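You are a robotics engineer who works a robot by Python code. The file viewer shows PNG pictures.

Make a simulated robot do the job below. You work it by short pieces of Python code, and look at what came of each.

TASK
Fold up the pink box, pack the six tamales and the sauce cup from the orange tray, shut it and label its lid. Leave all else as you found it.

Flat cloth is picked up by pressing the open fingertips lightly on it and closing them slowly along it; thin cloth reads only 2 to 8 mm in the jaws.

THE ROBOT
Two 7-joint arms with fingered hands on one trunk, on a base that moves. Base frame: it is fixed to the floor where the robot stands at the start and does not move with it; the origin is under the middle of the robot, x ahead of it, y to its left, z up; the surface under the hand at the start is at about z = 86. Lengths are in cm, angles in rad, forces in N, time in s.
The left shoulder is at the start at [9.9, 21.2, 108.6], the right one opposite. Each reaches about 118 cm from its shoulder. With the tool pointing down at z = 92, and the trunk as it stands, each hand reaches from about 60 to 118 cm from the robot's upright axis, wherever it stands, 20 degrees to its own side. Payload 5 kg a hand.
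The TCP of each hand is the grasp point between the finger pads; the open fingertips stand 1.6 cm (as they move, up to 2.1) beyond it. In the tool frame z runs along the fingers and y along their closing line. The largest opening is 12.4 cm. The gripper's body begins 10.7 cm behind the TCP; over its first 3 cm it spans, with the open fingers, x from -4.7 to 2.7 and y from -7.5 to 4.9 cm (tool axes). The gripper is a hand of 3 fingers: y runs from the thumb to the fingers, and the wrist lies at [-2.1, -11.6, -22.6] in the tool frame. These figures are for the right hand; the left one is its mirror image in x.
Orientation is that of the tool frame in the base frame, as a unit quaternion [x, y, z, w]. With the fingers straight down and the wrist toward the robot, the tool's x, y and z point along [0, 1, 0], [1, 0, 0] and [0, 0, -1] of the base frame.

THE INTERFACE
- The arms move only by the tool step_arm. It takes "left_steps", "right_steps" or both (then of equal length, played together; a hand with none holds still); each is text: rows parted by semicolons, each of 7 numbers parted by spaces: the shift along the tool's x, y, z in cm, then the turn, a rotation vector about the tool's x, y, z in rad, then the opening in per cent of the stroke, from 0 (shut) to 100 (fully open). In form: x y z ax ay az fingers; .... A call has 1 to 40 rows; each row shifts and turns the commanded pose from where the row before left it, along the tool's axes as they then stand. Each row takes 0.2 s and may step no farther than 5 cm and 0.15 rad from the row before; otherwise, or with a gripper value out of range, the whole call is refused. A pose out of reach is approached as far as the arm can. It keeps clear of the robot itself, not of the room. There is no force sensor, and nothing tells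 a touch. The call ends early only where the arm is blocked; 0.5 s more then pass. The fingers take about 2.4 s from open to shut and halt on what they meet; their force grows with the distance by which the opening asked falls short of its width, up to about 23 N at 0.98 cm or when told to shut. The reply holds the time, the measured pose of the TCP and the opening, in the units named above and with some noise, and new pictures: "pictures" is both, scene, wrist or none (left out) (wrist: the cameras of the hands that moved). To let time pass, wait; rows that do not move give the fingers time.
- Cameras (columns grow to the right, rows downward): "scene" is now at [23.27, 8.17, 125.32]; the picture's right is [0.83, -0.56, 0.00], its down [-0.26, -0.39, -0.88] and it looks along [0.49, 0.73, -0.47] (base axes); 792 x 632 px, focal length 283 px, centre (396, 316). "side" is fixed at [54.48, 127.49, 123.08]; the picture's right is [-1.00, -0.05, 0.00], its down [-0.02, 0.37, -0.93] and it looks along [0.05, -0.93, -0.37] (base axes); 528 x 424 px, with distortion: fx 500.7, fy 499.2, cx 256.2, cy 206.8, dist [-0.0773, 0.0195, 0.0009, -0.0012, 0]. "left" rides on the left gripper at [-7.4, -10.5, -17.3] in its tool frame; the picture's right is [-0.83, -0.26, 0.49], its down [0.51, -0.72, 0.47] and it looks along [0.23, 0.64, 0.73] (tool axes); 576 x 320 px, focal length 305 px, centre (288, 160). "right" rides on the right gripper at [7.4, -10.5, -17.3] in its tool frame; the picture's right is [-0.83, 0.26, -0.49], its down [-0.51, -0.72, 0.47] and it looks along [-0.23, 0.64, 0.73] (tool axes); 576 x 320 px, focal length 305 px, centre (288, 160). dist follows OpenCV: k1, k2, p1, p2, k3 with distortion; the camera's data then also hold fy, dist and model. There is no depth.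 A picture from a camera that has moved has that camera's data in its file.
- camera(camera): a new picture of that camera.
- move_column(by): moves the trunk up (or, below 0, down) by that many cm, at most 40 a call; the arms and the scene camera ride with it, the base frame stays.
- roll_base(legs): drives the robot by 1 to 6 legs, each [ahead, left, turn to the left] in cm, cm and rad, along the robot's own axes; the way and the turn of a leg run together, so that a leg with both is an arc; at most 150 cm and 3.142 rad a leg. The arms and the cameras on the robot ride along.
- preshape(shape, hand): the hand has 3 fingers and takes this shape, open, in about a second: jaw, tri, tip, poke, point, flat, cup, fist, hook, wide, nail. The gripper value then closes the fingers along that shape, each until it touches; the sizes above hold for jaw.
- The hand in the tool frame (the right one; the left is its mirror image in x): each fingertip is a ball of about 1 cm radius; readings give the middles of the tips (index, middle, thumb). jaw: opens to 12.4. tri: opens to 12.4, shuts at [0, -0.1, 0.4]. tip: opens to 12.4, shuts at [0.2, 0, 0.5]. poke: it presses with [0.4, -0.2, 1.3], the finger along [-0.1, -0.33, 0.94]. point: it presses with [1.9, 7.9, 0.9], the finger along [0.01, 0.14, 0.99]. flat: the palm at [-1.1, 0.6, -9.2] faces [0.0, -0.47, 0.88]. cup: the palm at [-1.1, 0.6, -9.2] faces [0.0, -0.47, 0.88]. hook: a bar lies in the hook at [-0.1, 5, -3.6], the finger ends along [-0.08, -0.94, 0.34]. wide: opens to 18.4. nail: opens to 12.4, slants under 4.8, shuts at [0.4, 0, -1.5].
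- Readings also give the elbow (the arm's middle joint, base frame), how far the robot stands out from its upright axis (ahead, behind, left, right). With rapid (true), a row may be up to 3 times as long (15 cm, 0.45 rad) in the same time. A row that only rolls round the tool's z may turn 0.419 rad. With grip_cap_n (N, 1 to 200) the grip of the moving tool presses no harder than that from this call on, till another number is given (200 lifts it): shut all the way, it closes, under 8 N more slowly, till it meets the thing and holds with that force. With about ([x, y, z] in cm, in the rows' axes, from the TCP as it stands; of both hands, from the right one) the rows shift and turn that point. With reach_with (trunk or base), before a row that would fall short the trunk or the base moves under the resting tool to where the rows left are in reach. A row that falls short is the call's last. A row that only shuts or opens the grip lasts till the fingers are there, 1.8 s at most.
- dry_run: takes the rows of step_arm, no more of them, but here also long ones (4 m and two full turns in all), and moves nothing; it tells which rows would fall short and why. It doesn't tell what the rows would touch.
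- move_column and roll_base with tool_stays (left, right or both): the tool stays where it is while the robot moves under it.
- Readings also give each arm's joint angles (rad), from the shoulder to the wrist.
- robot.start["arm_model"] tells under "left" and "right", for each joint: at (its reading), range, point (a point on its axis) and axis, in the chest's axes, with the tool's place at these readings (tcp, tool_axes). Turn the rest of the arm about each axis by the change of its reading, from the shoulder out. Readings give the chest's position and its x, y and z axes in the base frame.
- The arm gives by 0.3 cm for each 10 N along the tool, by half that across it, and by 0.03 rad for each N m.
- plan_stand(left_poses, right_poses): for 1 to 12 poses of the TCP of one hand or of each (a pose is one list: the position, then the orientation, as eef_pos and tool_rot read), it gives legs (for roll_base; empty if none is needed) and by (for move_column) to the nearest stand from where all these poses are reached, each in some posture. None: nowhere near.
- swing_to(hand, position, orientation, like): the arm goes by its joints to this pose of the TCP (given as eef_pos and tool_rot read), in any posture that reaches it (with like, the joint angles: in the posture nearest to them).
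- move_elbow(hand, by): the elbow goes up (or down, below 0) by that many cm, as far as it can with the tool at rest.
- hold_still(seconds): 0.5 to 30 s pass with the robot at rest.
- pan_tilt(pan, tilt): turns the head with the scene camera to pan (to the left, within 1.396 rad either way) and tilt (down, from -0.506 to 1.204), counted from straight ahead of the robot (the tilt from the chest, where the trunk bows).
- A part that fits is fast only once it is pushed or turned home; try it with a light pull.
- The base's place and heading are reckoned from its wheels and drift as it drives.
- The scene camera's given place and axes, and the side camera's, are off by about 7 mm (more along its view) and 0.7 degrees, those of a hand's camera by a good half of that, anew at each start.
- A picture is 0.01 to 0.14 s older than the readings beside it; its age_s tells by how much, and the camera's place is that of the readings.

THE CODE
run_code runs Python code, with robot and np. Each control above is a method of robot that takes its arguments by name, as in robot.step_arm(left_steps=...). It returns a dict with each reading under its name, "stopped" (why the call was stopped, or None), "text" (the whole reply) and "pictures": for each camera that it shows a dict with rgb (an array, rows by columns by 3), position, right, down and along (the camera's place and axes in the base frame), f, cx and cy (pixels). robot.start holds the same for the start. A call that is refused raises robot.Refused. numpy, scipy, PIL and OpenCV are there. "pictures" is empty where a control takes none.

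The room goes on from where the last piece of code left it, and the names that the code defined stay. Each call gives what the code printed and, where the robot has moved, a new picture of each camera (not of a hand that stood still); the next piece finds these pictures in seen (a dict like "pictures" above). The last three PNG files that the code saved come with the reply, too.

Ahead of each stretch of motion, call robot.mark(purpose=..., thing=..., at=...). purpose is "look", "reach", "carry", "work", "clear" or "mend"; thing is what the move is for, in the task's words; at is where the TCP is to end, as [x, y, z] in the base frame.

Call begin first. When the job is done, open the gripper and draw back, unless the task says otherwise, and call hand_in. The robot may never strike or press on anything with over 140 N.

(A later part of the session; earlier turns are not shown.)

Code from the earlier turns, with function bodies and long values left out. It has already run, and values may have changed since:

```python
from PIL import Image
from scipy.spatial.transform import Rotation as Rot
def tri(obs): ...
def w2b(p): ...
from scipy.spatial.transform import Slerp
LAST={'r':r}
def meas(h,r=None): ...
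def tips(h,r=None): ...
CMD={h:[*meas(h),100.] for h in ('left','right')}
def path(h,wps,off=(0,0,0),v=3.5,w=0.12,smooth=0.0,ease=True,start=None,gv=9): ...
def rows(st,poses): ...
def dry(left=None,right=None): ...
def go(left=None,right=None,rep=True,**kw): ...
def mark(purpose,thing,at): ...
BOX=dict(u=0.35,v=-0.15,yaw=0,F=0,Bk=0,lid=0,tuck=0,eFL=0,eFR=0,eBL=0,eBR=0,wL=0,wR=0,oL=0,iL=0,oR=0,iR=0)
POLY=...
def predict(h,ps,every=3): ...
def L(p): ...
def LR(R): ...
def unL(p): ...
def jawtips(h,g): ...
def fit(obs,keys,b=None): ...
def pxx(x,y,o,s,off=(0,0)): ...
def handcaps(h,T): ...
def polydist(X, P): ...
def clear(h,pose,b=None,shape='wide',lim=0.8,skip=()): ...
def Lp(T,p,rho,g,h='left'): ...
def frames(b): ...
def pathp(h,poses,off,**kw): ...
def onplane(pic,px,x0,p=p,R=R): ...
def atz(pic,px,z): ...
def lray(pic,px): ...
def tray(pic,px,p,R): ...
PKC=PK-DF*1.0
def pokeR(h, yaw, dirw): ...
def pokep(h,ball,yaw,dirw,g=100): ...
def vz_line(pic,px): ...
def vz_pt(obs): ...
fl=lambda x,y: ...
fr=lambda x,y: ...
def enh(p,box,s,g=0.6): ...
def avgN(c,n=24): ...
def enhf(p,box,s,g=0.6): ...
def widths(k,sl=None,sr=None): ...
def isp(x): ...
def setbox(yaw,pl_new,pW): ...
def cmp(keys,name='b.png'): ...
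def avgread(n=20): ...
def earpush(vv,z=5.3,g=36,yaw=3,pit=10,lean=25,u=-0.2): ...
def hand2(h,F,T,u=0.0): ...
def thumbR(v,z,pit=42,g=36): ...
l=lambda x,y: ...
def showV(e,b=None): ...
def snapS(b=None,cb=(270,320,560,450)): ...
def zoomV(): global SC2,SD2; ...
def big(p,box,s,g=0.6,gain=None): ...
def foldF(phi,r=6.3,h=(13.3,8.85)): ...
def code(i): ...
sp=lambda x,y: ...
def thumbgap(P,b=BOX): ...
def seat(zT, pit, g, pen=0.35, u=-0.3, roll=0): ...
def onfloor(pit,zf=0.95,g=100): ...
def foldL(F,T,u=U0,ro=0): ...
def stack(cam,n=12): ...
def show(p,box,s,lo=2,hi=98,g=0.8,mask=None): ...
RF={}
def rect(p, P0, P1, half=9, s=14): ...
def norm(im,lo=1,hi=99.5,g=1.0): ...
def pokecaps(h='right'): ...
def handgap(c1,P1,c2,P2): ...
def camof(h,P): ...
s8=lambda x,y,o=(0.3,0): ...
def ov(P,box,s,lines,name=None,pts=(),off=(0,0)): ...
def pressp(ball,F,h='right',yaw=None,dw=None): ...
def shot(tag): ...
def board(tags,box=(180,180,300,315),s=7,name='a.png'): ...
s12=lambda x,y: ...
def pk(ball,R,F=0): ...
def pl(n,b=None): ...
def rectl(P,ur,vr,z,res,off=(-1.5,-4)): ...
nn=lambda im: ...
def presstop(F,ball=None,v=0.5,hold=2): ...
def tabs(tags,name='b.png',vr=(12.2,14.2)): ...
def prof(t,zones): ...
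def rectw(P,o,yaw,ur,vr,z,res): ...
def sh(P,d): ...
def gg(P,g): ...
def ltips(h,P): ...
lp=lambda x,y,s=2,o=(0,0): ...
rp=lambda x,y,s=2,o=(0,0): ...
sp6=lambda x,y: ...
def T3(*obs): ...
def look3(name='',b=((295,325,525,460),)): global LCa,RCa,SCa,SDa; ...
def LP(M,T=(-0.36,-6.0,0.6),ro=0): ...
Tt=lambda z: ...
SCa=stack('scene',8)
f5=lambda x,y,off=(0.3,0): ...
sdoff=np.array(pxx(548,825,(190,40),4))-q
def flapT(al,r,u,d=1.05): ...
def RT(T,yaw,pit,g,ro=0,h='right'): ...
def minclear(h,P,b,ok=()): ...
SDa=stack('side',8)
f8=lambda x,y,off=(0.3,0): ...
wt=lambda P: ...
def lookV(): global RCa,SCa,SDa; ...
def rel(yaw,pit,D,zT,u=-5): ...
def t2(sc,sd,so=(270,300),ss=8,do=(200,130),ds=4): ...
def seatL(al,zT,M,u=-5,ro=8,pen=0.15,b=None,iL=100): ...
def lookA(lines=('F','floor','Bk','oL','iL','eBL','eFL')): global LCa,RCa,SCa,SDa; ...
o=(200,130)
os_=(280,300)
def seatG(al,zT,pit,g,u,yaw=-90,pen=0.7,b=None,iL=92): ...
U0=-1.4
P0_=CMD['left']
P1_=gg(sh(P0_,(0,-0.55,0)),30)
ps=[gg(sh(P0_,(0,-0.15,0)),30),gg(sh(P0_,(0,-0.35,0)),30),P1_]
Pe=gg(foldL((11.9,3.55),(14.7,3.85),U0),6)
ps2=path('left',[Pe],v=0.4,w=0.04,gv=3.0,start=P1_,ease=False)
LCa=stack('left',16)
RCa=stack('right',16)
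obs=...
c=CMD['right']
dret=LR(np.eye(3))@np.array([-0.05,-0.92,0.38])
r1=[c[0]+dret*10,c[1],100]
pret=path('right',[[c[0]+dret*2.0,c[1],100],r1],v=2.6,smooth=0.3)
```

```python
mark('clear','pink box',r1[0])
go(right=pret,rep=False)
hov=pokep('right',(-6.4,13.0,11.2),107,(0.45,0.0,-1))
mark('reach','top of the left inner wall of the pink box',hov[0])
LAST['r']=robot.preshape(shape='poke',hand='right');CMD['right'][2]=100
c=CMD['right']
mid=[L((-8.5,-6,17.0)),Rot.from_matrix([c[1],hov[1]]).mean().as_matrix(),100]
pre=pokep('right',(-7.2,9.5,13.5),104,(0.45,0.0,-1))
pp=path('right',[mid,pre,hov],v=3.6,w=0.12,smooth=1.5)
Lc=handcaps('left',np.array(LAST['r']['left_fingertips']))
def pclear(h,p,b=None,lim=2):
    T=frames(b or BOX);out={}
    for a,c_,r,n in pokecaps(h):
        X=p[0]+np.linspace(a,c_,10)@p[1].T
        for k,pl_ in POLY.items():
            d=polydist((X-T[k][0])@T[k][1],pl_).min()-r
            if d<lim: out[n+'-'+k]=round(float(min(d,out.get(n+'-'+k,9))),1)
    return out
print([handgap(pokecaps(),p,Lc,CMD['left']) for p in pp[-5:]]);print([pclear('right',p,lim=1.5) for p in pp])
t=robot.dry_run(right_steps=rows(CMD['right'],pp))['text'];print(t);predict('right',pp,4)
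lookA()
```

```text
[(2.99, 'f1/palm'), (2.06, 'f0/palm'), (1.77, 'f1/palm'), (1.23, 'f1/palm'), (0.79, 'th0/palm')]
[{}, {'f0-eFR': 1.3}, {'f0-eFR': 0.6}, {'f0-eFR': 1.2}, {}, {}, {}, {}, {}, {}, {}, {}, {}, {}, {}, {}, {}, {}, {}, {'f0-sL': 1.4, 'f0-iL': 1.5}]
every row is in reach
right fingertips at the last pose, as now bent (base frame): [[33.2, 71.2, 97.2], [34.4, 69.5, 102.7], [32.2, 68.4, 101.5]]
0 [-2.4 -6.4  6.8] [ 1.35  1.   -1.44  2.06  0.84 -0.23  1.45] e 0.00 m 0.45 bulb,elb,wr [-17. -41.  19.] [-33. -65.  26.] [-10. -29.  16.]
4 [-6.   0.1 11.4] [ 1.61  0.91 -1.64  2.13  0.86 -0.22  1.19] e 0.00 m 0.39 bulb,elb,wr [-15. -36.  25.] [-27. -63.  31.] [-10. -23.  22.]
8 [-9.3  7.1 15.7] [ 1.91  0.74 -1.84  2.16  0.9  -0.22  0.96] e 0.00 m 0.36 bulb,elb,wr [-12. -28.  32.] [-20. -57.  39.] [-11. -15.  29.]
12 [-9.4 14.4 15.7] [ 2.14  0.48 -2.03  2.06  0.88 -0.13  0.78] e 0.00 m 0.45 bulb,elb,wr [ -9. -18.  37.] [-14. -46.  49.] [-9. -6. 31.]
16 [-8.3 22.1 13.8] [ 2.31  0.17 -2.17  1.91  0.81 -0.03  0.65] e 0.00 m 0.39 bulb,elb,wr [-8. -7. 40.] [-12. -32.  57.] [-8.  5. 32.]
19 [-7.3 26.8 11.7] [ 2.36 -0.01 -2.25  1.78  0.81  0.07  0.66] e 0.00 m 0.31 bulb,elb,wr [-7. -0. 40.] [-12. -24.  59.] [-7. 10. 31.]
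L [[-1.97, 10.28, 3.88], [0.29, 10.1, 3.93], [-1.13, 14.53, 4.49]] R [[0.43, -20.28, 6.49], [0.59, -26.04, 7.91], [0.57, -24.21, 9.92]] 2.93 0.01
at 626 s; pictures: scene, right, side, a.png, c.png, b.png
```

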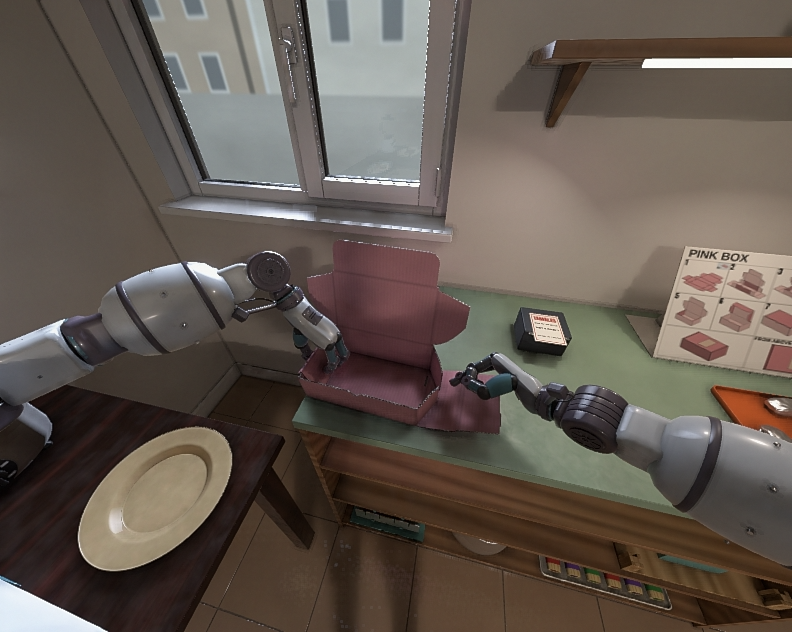

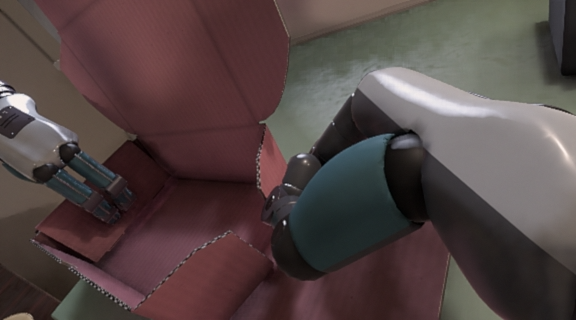

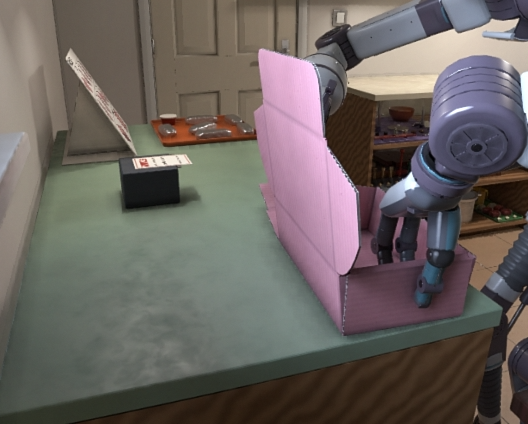

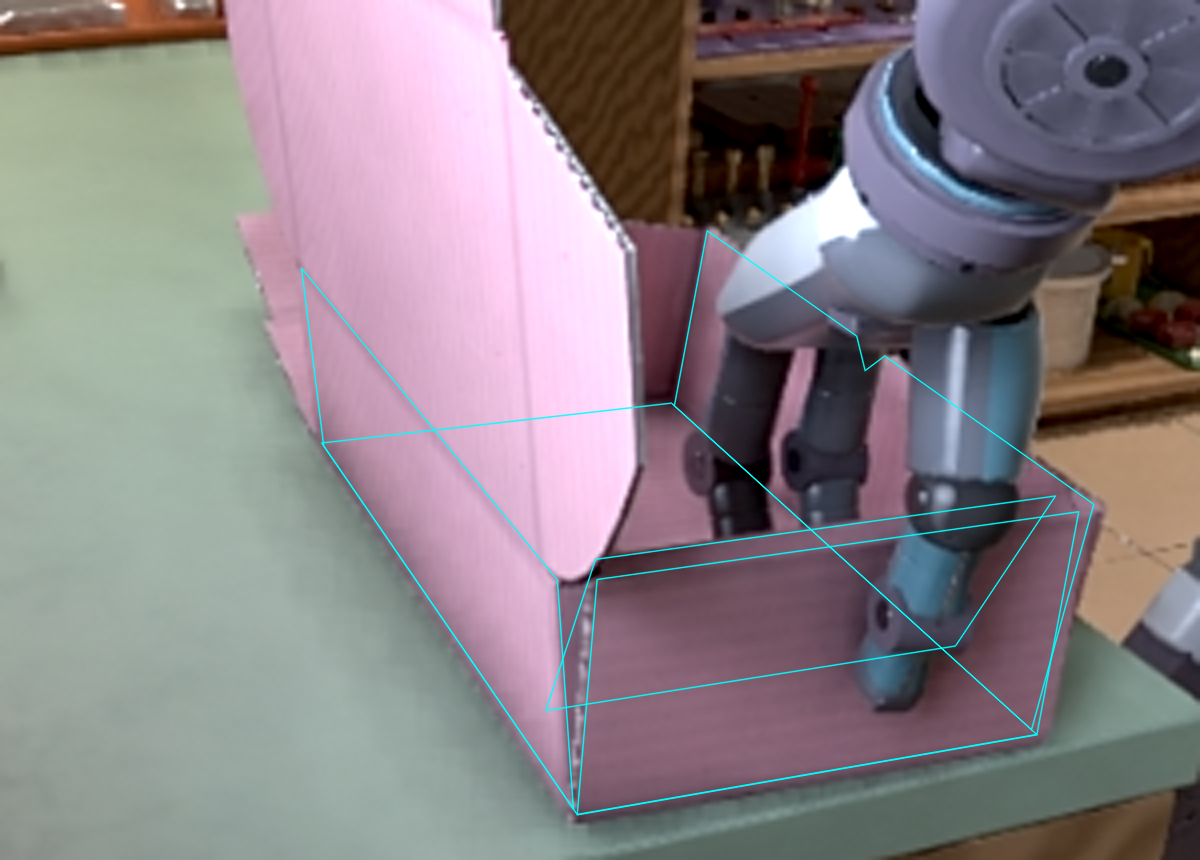

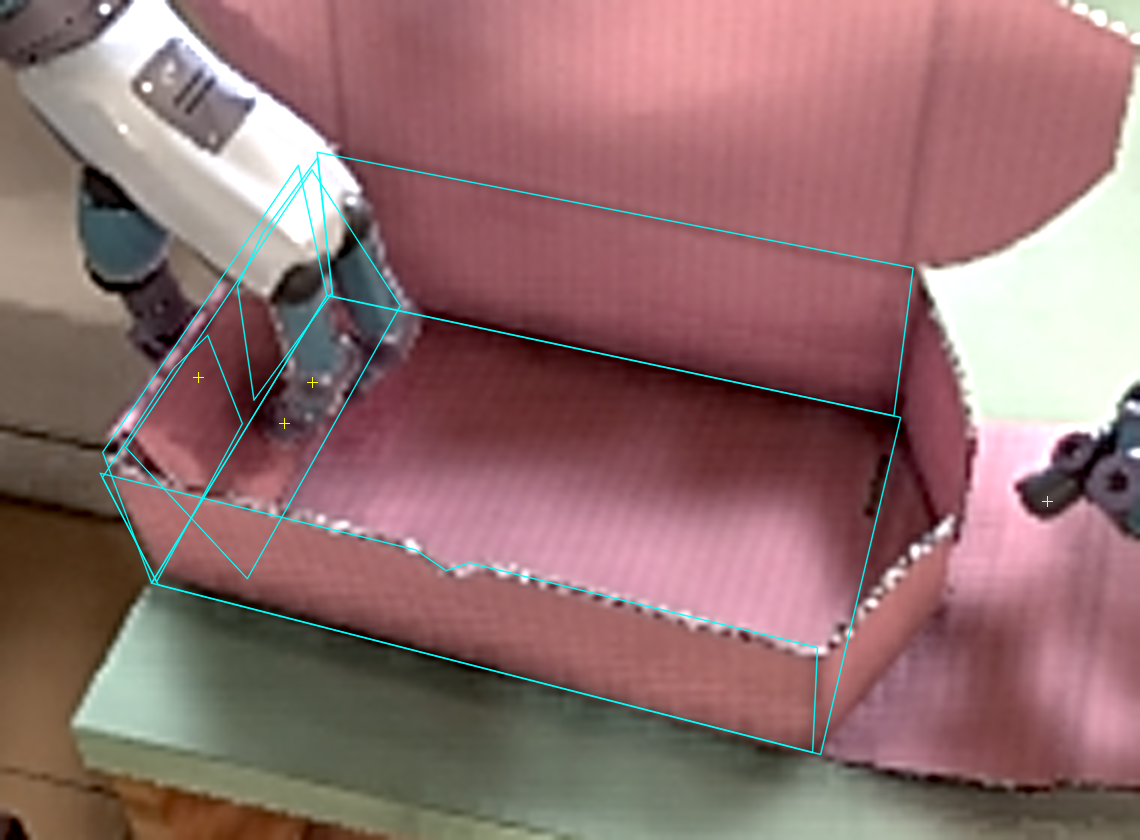

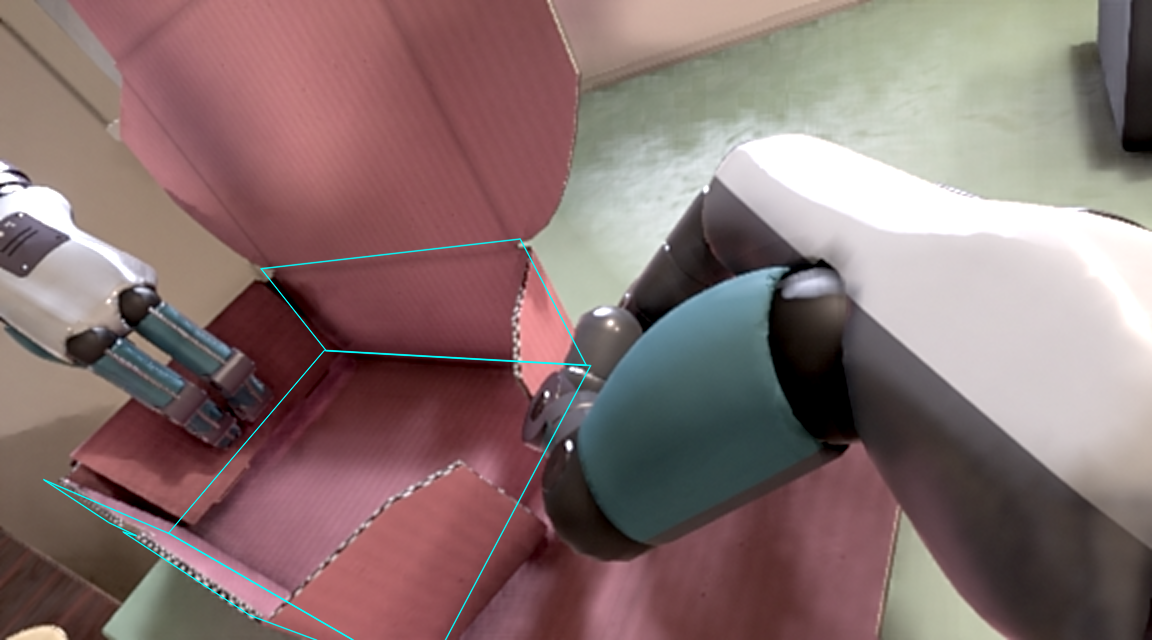

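```python
PLm=list(meas('left'))+[0]
for yaw in (95,107,120):
  for dirw in ((0.45,0,-1),(0.55,0,-1),(0.55,0.15,-1),(0.45,0.15,-1)):
    for u in (-6.2,-6.6):
        P=pokep('right',(u,12.95,9.4),yaw,dirw);print(yaw,dirw,u,handgap(pokecaps(),P,Lc,PLm),end=' | ')
    print()
print(unL(RF['v0']['r'] and tips('left',RF['v0']['r'])[2]))
for t in ('v0','v80','w45'):
    r=RF[t]['r'];print(t,handgap(pokecaps(),list(meas('right',r))+[0],handcaps('left',np.array(r['left_fingertips'])),list(meas('left',r))+[0]),(tips('right',r)[0]-tips('left',r)[2]).round(2),tips('right',r)[0].round(2),(tips('left',r)[:2].mean(0)-tips('left',r)[2]).round(2))
```

```text
95 (0.45, 0, -1) -6.2 (0.97, 'f1/palm') | 95 (0.45, 0, -1) -6.6 (1.36, 'f1/palm') | 
95 (0.55, 0, -1) -6.2 (1.43, 'f1/palm') | 95 (0.55, 0, -1) -6.6 (1.82, 'f1/palm') | 
95 (0.55, 0.15, -1) -6.2 (1.25, 'f1/palm') | 95 (0.55, 0.15, -1) -6.6 (1.65, 'f1/palm') | 
95 (0.45, 0.15, -1) -6.2 (0.8, 'f1/palm') | 95 (0.45, 0.15, -1) -6.6 (1.19, 'f1/palm') | 
107 (0.45, 0, -1) -6.2 (0.58, 'th0/palm') | 107 (0.45, 0, -1) -6.6 (0.9, 'th0/palm') | 
107 (0.55, 0, -1) -6.2 (0.85, 'th0/palm') | 107 (0.55, 0, -1) -6.6 (1.18, 'th0/palm') | 
107 (0.55, 0.15, -1) -6.2 (0.74, 'th0/f0') | 107 (0.55, 0.15, -1) -6.6 (1.13, 'th0/f0') | 
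107 (0.45, 0.15, -1) -6.2 (0.42, 'th0/f0') | 107 (0.45, 0.15, -1) -6.6 (0.81, 'th0/f0') | 
120 (0.45, 0, -1) -6.2 (-0.85, 'th0/palm') | 120 (0.45, 0, -1) -6.6 (-0.54, 'th0/palm') | 
120 (0.55, 0, -1) -6.2 (-0.54, 'th0/palm') | 120 (0.55, 0, -1) -6.6 (-0.22, 'th0/palm') | 
120 (0.55, 0.15, -1) -6.2 (-0.34, 'th0/f0') | 120 (0.55, 0.15, -1) -6.6 (0.01, 'th0/palm') | 
120 (0.45, 0.15, -1) -6.2 (-0.75, 'th0/f0') | 120 (0.45, 0.15, -1) -6.6 (-0.37, 'th0/f0') | 
[ 0.66 12.81  4.04]
v0 (0.8, 'f1/palm') [-5.06 -0.81  6.47] [-5.74 25.75 10.51] [ 0.04 -2.5  -0.23]
v80 (0.53, 'f1/palm') [-4.87 -0.85  5.55] [-5.61 25.92  9.47] [ 0.04 -2.73 -0.21]
w45 (0.52, 'f1/palm') [-4.94 -1.51  5.6 ] [-5.57 25.95  9.46] [-0.04 -3.81 -0.34]
at 626 s; pictures: none, as the robot has not moved
```

```python
hov=pokep('right',(-6.4,13.05,11.0),102,(0.5,0.0,-1));RTOP=hov[1].copy()
c=CMD['right']
mid=[L((-8.0,-8,17.0)),Rot.from_matrix([c[1],hov[1]]).mean().as_matrix(),100]
up=[c[0]+[-1.5,1.0,4.5],Slerp([0,1],Rot.from_matrix([c[1],mid[1]]))(0.3).as_matrix(),100]
pre=pokep('right',(-7.2,9.5,13.3),102,(0.5,0.0,-1))
pp=path('right',[up,mid,pre,hov],v=3.6,w=0.12,smooth=1.2)
print([handgap(pokecaps(),p,Lc,PLm) for p in pp[-5:]]);print([pclear('right',p,lim=1.5) for p in pp])
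t=robot.dry_run(right_steps=rows(CMD['right'],pp))['text'];print(t)
if 'every row is in reach' in t:
    mark('reach','top of the left inner wall of the pink box',hov[0])
    go(right=pp);shot('y0')
    print(unL(tips('right')[0]),unL(CMD['right'][0]+CMD['right'][1]@PKC),LAST['r']['right_fingertips'])
    LCa=stack('left',8);Image.fromarray(show(LCa,(250,60,450,260),5,hi=99)).save('a.png')
    Image.fromarray(show(RF['y0'],(130,130,330,320),5,hi=97)).save('b.png')
```

```text
[(3.09, 'f1/palm'), (2.29, 'f1/palm'), (2.05, 'f1/palm'), (1.57, 'f1/palm'), (1.31, 'th0/palm')]
[{}, {}, {}, {}, {}, {}, {}, {}, {}, {}, {}, {}, {}, {}, {}, {}, {}, {}, {}, {'f0-sL': 1.2, 'f0-iL': 1.3}]
every row is in reach
right fingertips at the last pose, as now bent (base frame): [[33.2, 71.2, 97.0], [34.1, 69.2, 102.4], [31.9, 68.4, 101.1]]
right tcp [-7.48 26.67 11.49] err [-0.15 -0.16  0.02] rot err [-0.13 -0.06 -0.15] w 0.01 elbow [-10. -28.  53.] q [ 2.23  0.09 -2.11  1.84  0.79 -0.14  0.56]
   tips [[-7.94, 26.84, 10.95], [-7.84, 24.85, 17.01], [-9.53, 24.55, 15.67]]
y0 R ball [-6.61 12.91 10.95] err [-0.15 -0.16  0.02] L [[-2.02, 10.33, 3.98], [0.34, 10.08, 4.02], [-1.1, 14.37, 4.64]] 2.87 Lerr [ 0.27 -0.14  0.52]
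[-6.61 12.91 10.95] [-6.4  13.05 11.  ] [[0.58, 0.16, 0.41], [-1.26, -0.4, -5.67], [0.81, -0.53, -5.02]]
at 630 s; pictures: scene, right, side, a.png, b.png
```

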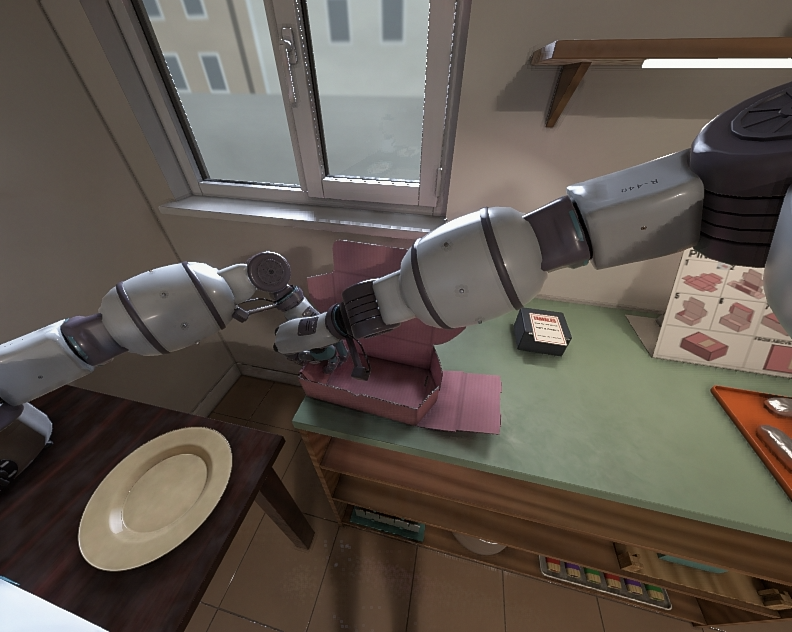

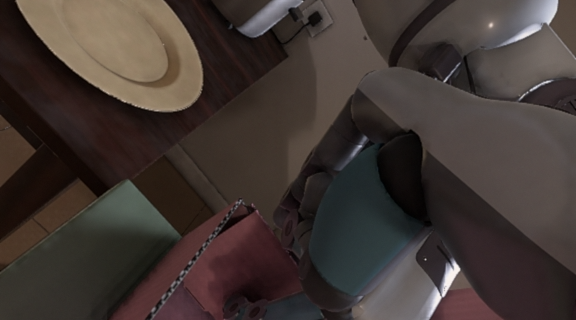

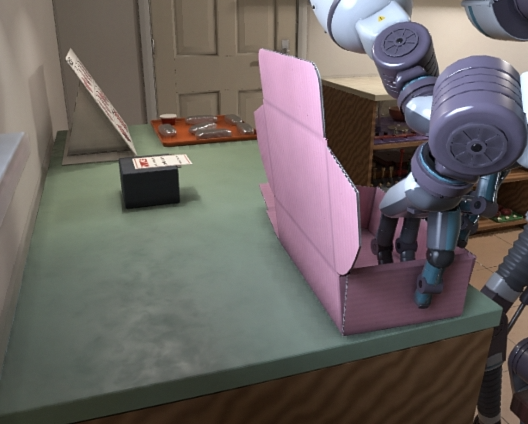

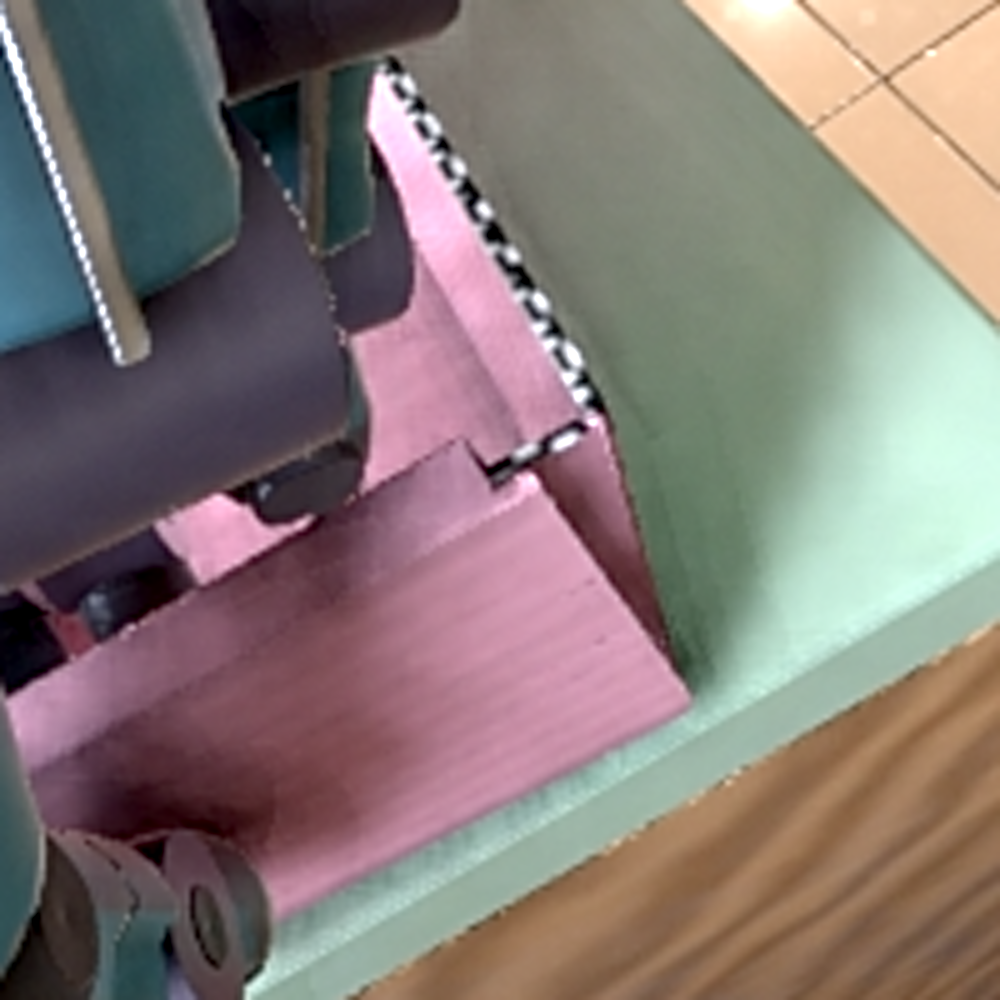

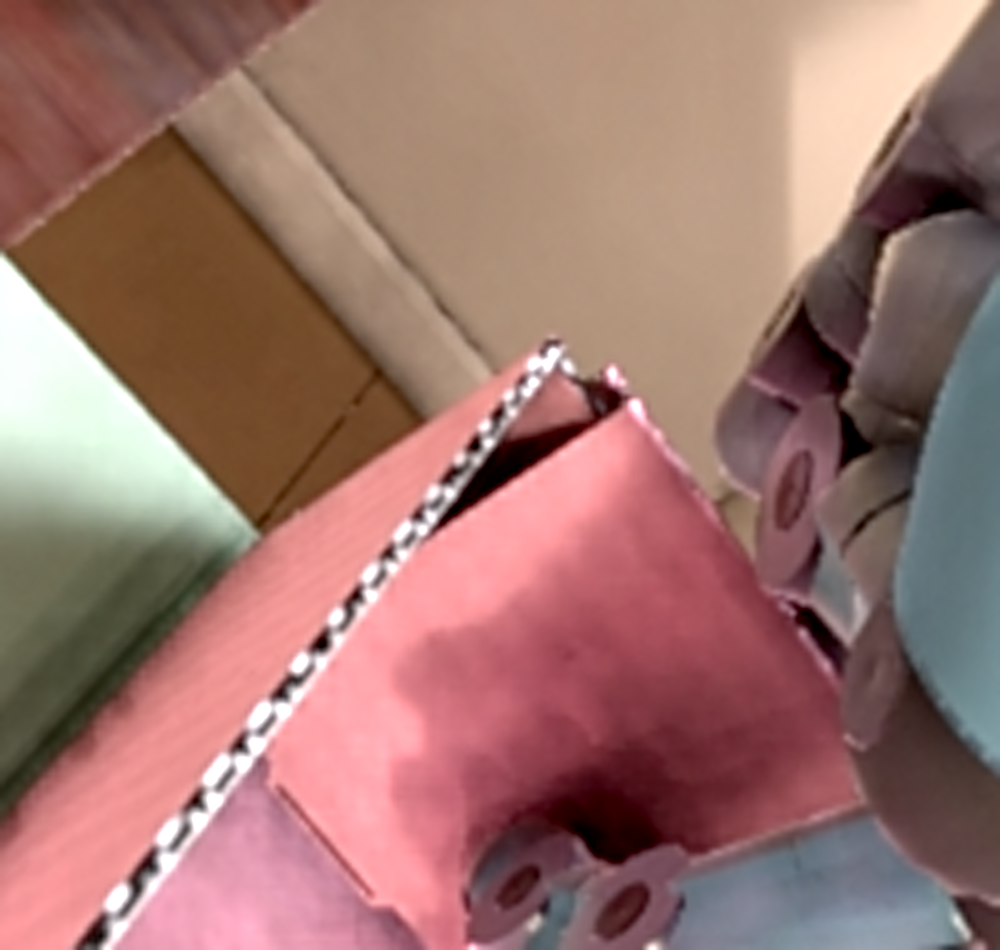

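```python
def t3(lc,rc,lo=(250,60),ls=5,ro=(130,130),rs=5,RP=None):
    a=pxx(*lc,lo,ls,(-9,-10));b=pxx(*rc,ro,rs,(-1.5,-4))
    X,e=tri([(LCa,*a),(RP or RF['y0'],*b)]);return unL(w2b(X)).round(2),np.round(e,2)
print('peak',t3((460,440),(633,403)));print('outer corner',t3((530,480),(612,372)));print('front wall corner',t3((598,420),(552,345)))
ov(LCa,(250,60,450,260),5,[[(-7.9,13.0,8.85),(0,13.0,8.85)],[(-8.2,13.9,8.5),(0,13.9,8.5)]],name='a.png',off=(-9,-10),pts=[unL(tips('right')[0])]);
```

```text
peak (array([-7.48, 13.21,  9.08]), array([0.04, 0.04]))
outer corner (array([-7.85, 13.78,  8.67]), array([0.02, 0.02]))
front wall corner (array([-8.75, 13.42,  8.37]), array([0.04, 0.04]))
at 630 s; pictures: a.png
```

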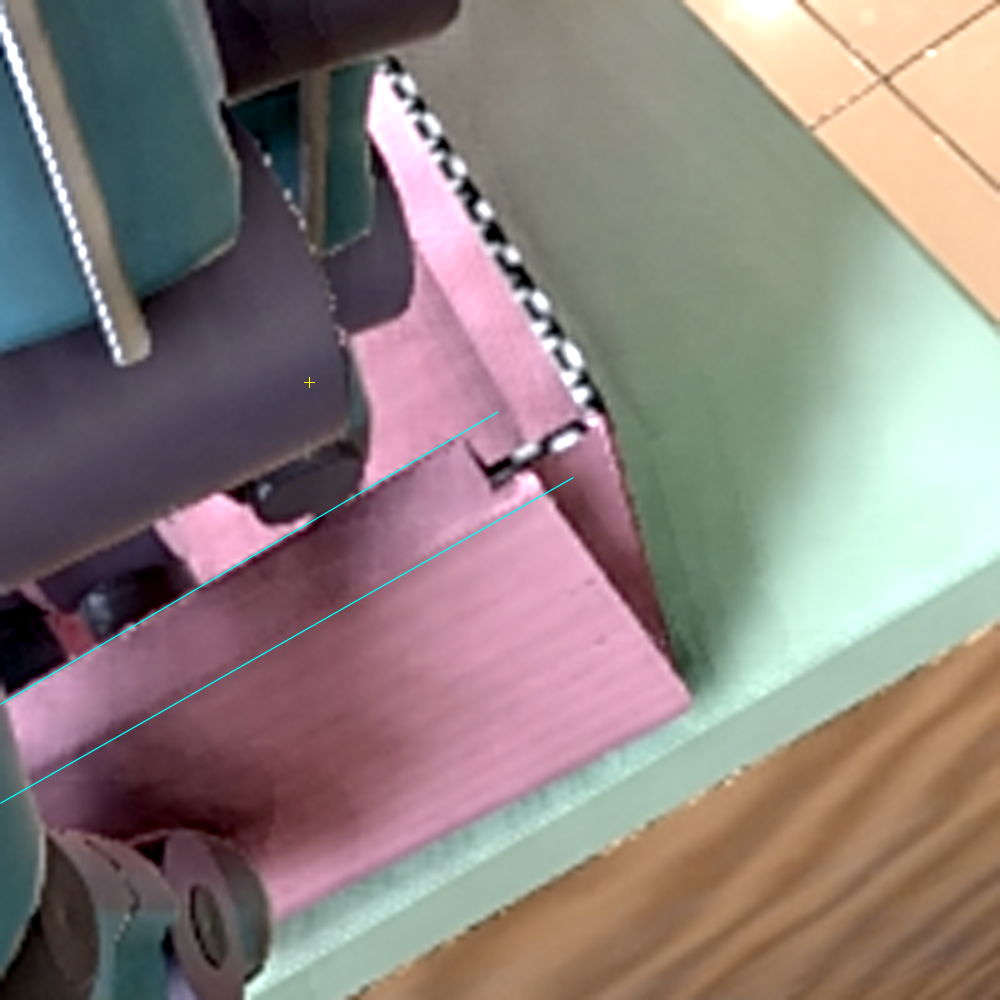

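```python
BTOP=L((-6.0,13.28,9.5))
print(handgap(pokecaps(),pk(BTOP,RTOP,0),Lc,PLm))
mark('work','pink box left wall top',BTOP)
ps=pathp('right',[pk(BTOP+[0,0,0.7],RTOP,0),pk(BTOP,RTOP,40)],PKC,v=0.5);go(right=ps+[ps[-1]]*2,rep=False)
shot('y40');print(LAST['r']['left_fingertips'],LAST['r']['right_fingertips'])
LCa=stack('left',8);Image.fromarray(show(LCa,(250,60,450,260),5,hi=99)).save('a.png')
Image.fromarray(show(RF['y40'],(130,130,330,320),5,hi=97)).save('b.png')
```

```text
(0.87, 'f1/palm')
y40 R ball [-5.89 13.08  9.75] err [ 0.01 -0.24  1.27] L [[-2.05, 10.33, 3.96], [0.39, 10.19, 4.0], [-1.15, 14.37, 4.64]] 2.87 Lerr [ 0.23 -0.14  0.51]
[[-0.91, 2.13, 0.42], [1.54, 2.27, 0.38], [0.0, -1.96, 0.16]] [[0.56, 0.04, 0.24], [-1.26, -0.4, -5.67], [0.82, -0.48, -4.97]]
at 633 s; pictures: scene, right, side, a.png, b.png
```

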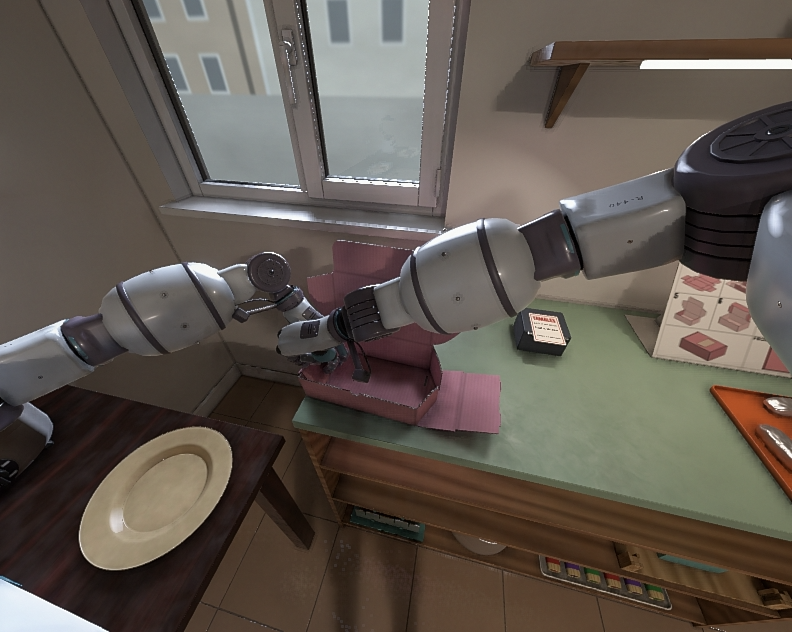

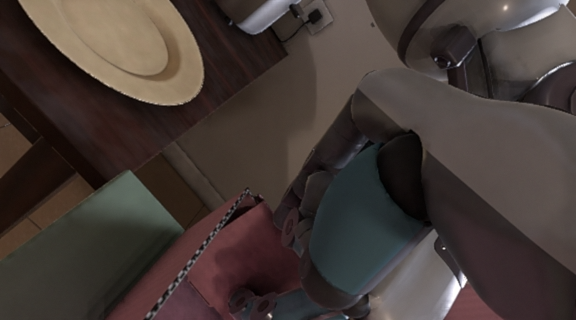

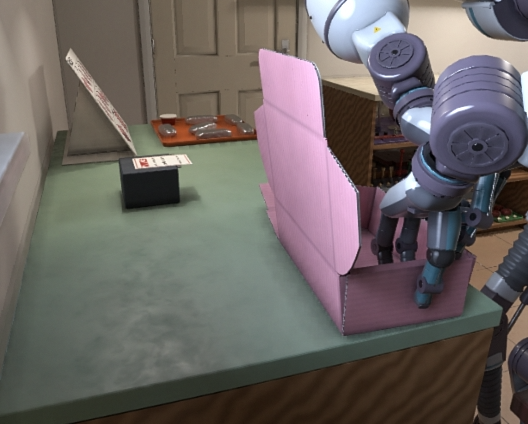

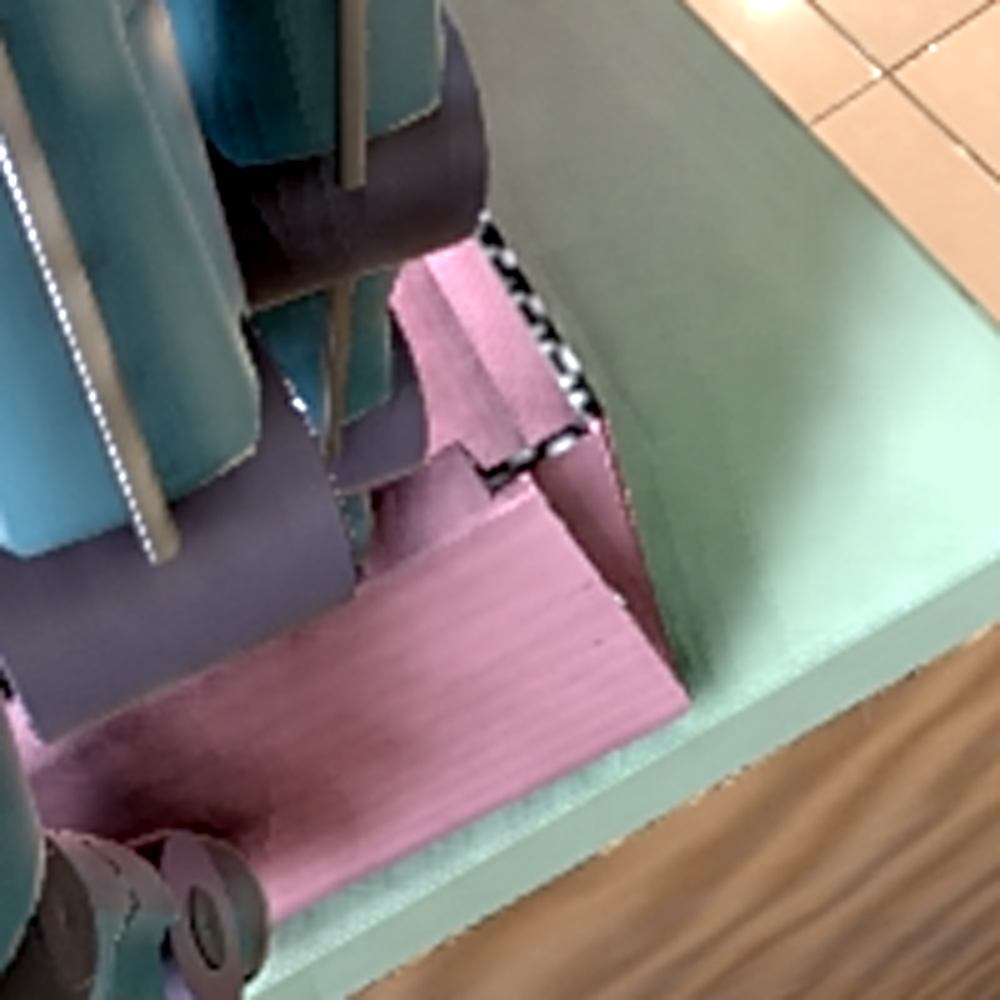

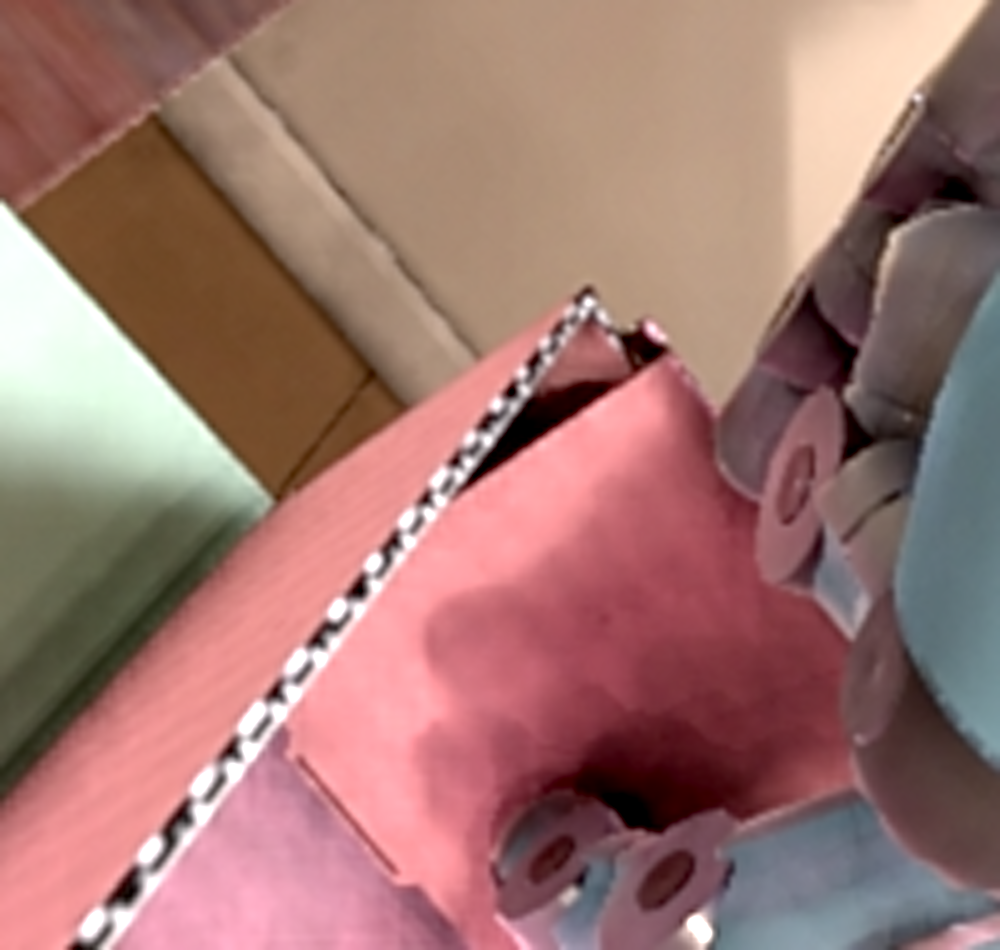

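```python
P0_=CMD['left']
P1_=gg(sh(P0_,(0,-0.9,0.45)),32)
ps=[gg(sh(P0_,(0,-0.2,0.15)),32),gg(sh(P0_,(0,-0.5,0.3)),32),P1_,P1_]
psR=pathp('right',[pk(BTOP,RTOP,55)],PKC,v=0.2)
go(left=ps,right=psR,rep=False)
shot('y55');print(LAST['r']['left_fingertips'],LAST['r']['right_fingertips'])
LCa=stack('left',8);Image.fromarray(show(LCa,(250,60,450,260),5,hi=99)).save('a.png')
Image.fromarray(show(RF['y55'],(130,130,330,320),5,hi=97)).save('b.png')
```

```text
y55 R ball [-5.84 13.42  9.52] err [-0.1  -0.11  1.5 ] L [[-2.27, 9.03, 3.88], [0.17, 9.05, 3.86], [-1.41, 14.55, 4.63]] 3.98 Lerr [-0.03  0.04  0.04]
[[-0.85, 2.7, 0.41], [1.59, 2.68, 0.44], [-0.01, -2.87, 0.26]] [[0.44, 0.14, 0.35], [-1.26, -0.4, -5.67], [0.82, -0.48, -4.97]]
at 634 s; pictures: scene, left, side, a.png, b.png
```

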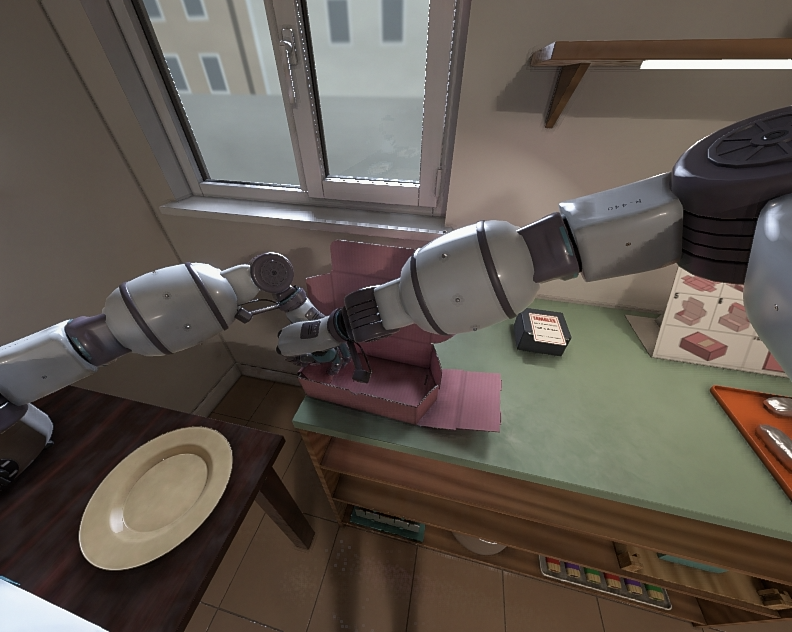

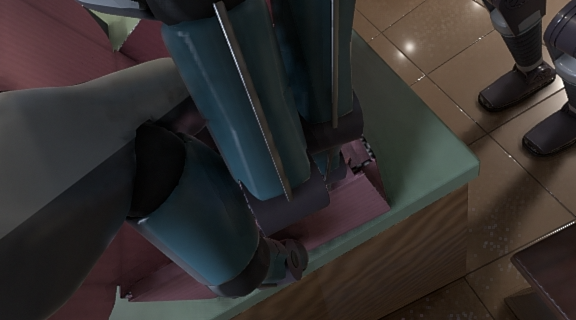

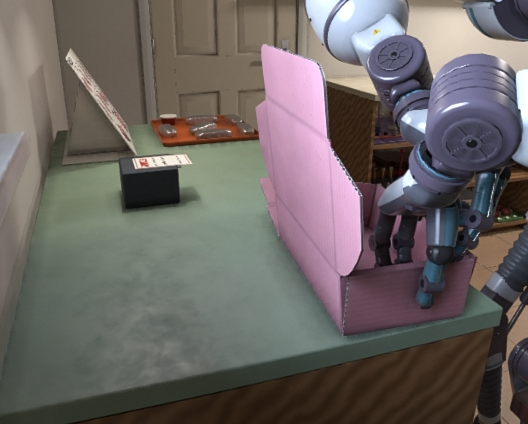

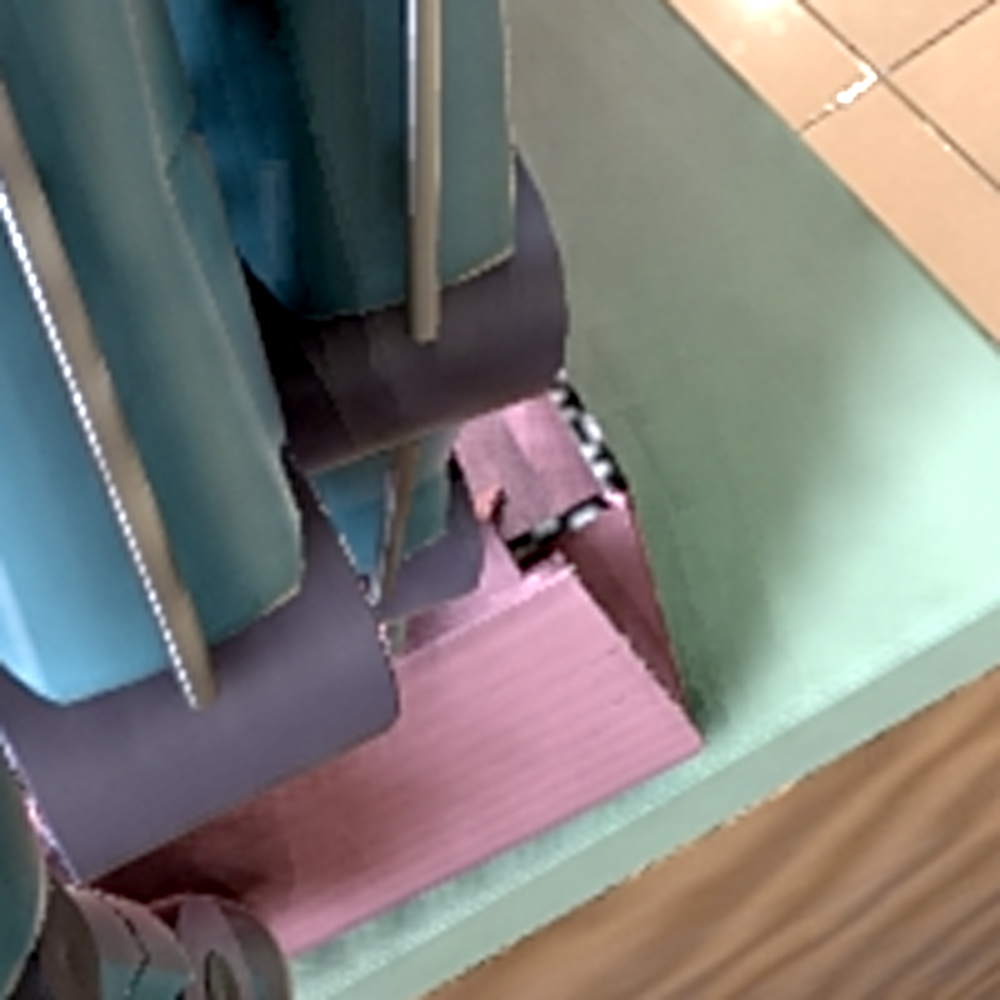

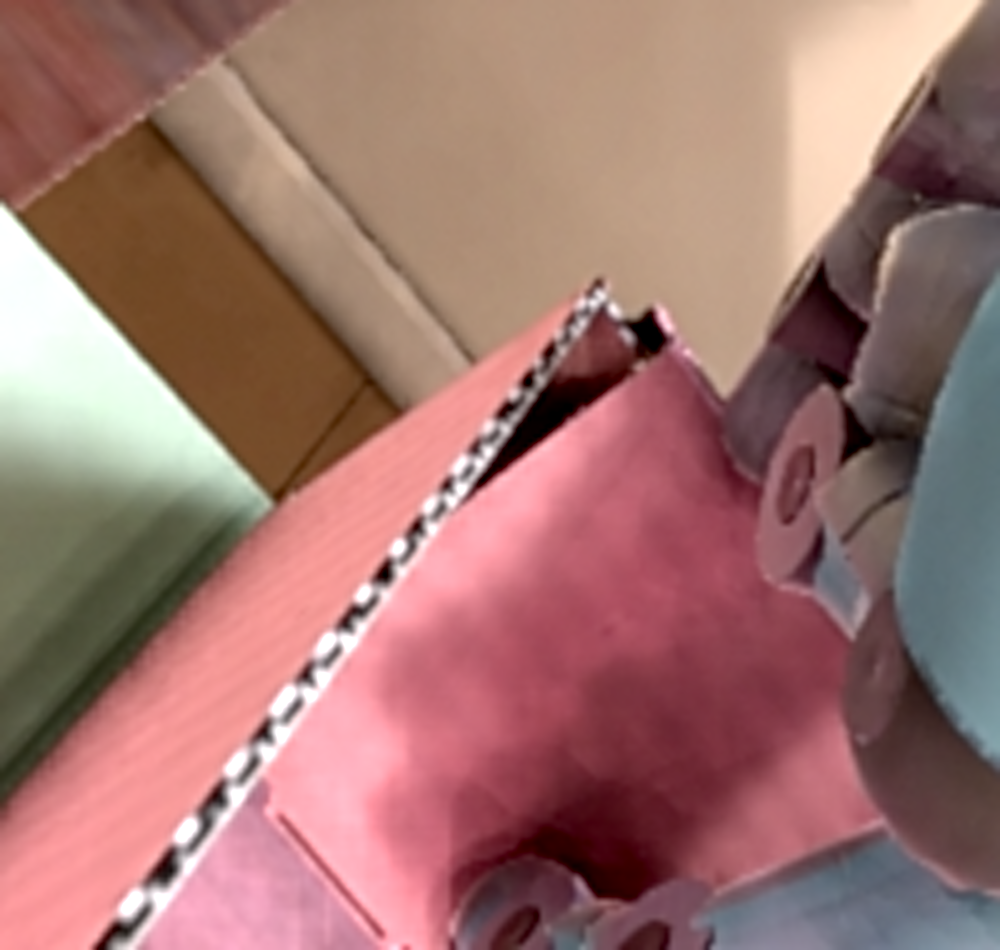

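```python
U0=-1.3
Pe=gg(foldL((11.85,2.9),(14.55,3.3),U0),6)
Pm=foldL((9.9,2.95),(14.5,3.6),U0)
print(handgap(pokecaps(),list(meas('right'))+[0],handcaps('left',jawtips('left',6)),Pe),handgap(pokecaps(),list(meas('right'))+[0],handcaps('left',jawtips('left',Pm[2])),Pm))
ps2=path('left',[Pm,Pe],v=0.45,w=0.04,gv=3.2,ease=False)
print([round(p[2],1) for p in ps2])
mark('work','pink box: press the left inner wall out against the ears',Pe[0])
psR=pathp('right',[pk(BTOP,RTOP,40)],PKC,v=0.06)
go(left=ps2+[Pe],right=psR,rep=False)
def lk(tag):
    global LCa,SDa
    shot(tag);print(LAST['r']['left_fingertips'],LAST['r']['right_fingertips'])
    LCa=stack('left',8);SDa=stack('side',6)
    Image.fromarray(np.hstack([show(LCa,(280,90,420,250),5,hi=99),show(SDa,(320,180,500,340),5,hi=99)])).save('a.png')
    Image.fromarray(show(RF[tag],(150,160,310,320),6,hi=97)).save('b.png')
lk('z40')
```

```text
(0.68, 'f1/palm') (0.21, 'th0/palm')
[29.1, 26.2, 23.3, 20.4, 17.6, 14.7, 11.8, 8.9, 6.0]
z40 R ball [-5.77 12.9   9.42] err [-0.06 -0.1   1.05] L [[-2.04, 11.57, 3.3], [0.26, 11.66, 3.3], [-1.18, 14.46, 3.91]] 1.89 Lerr [ 0.06 -0.04  0.31]
[[-0.8, 1.54, 0.27], [1.5, 1.45, 0.3], [0.06, -1.41, 0.1]] [[0.48, -0.33, 0.29], [-1.26, -0.4, -5.67], [0.79, -0.73, -4.87]]
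at 637 s; pictures: scene, left, side, a.png, b.png
```

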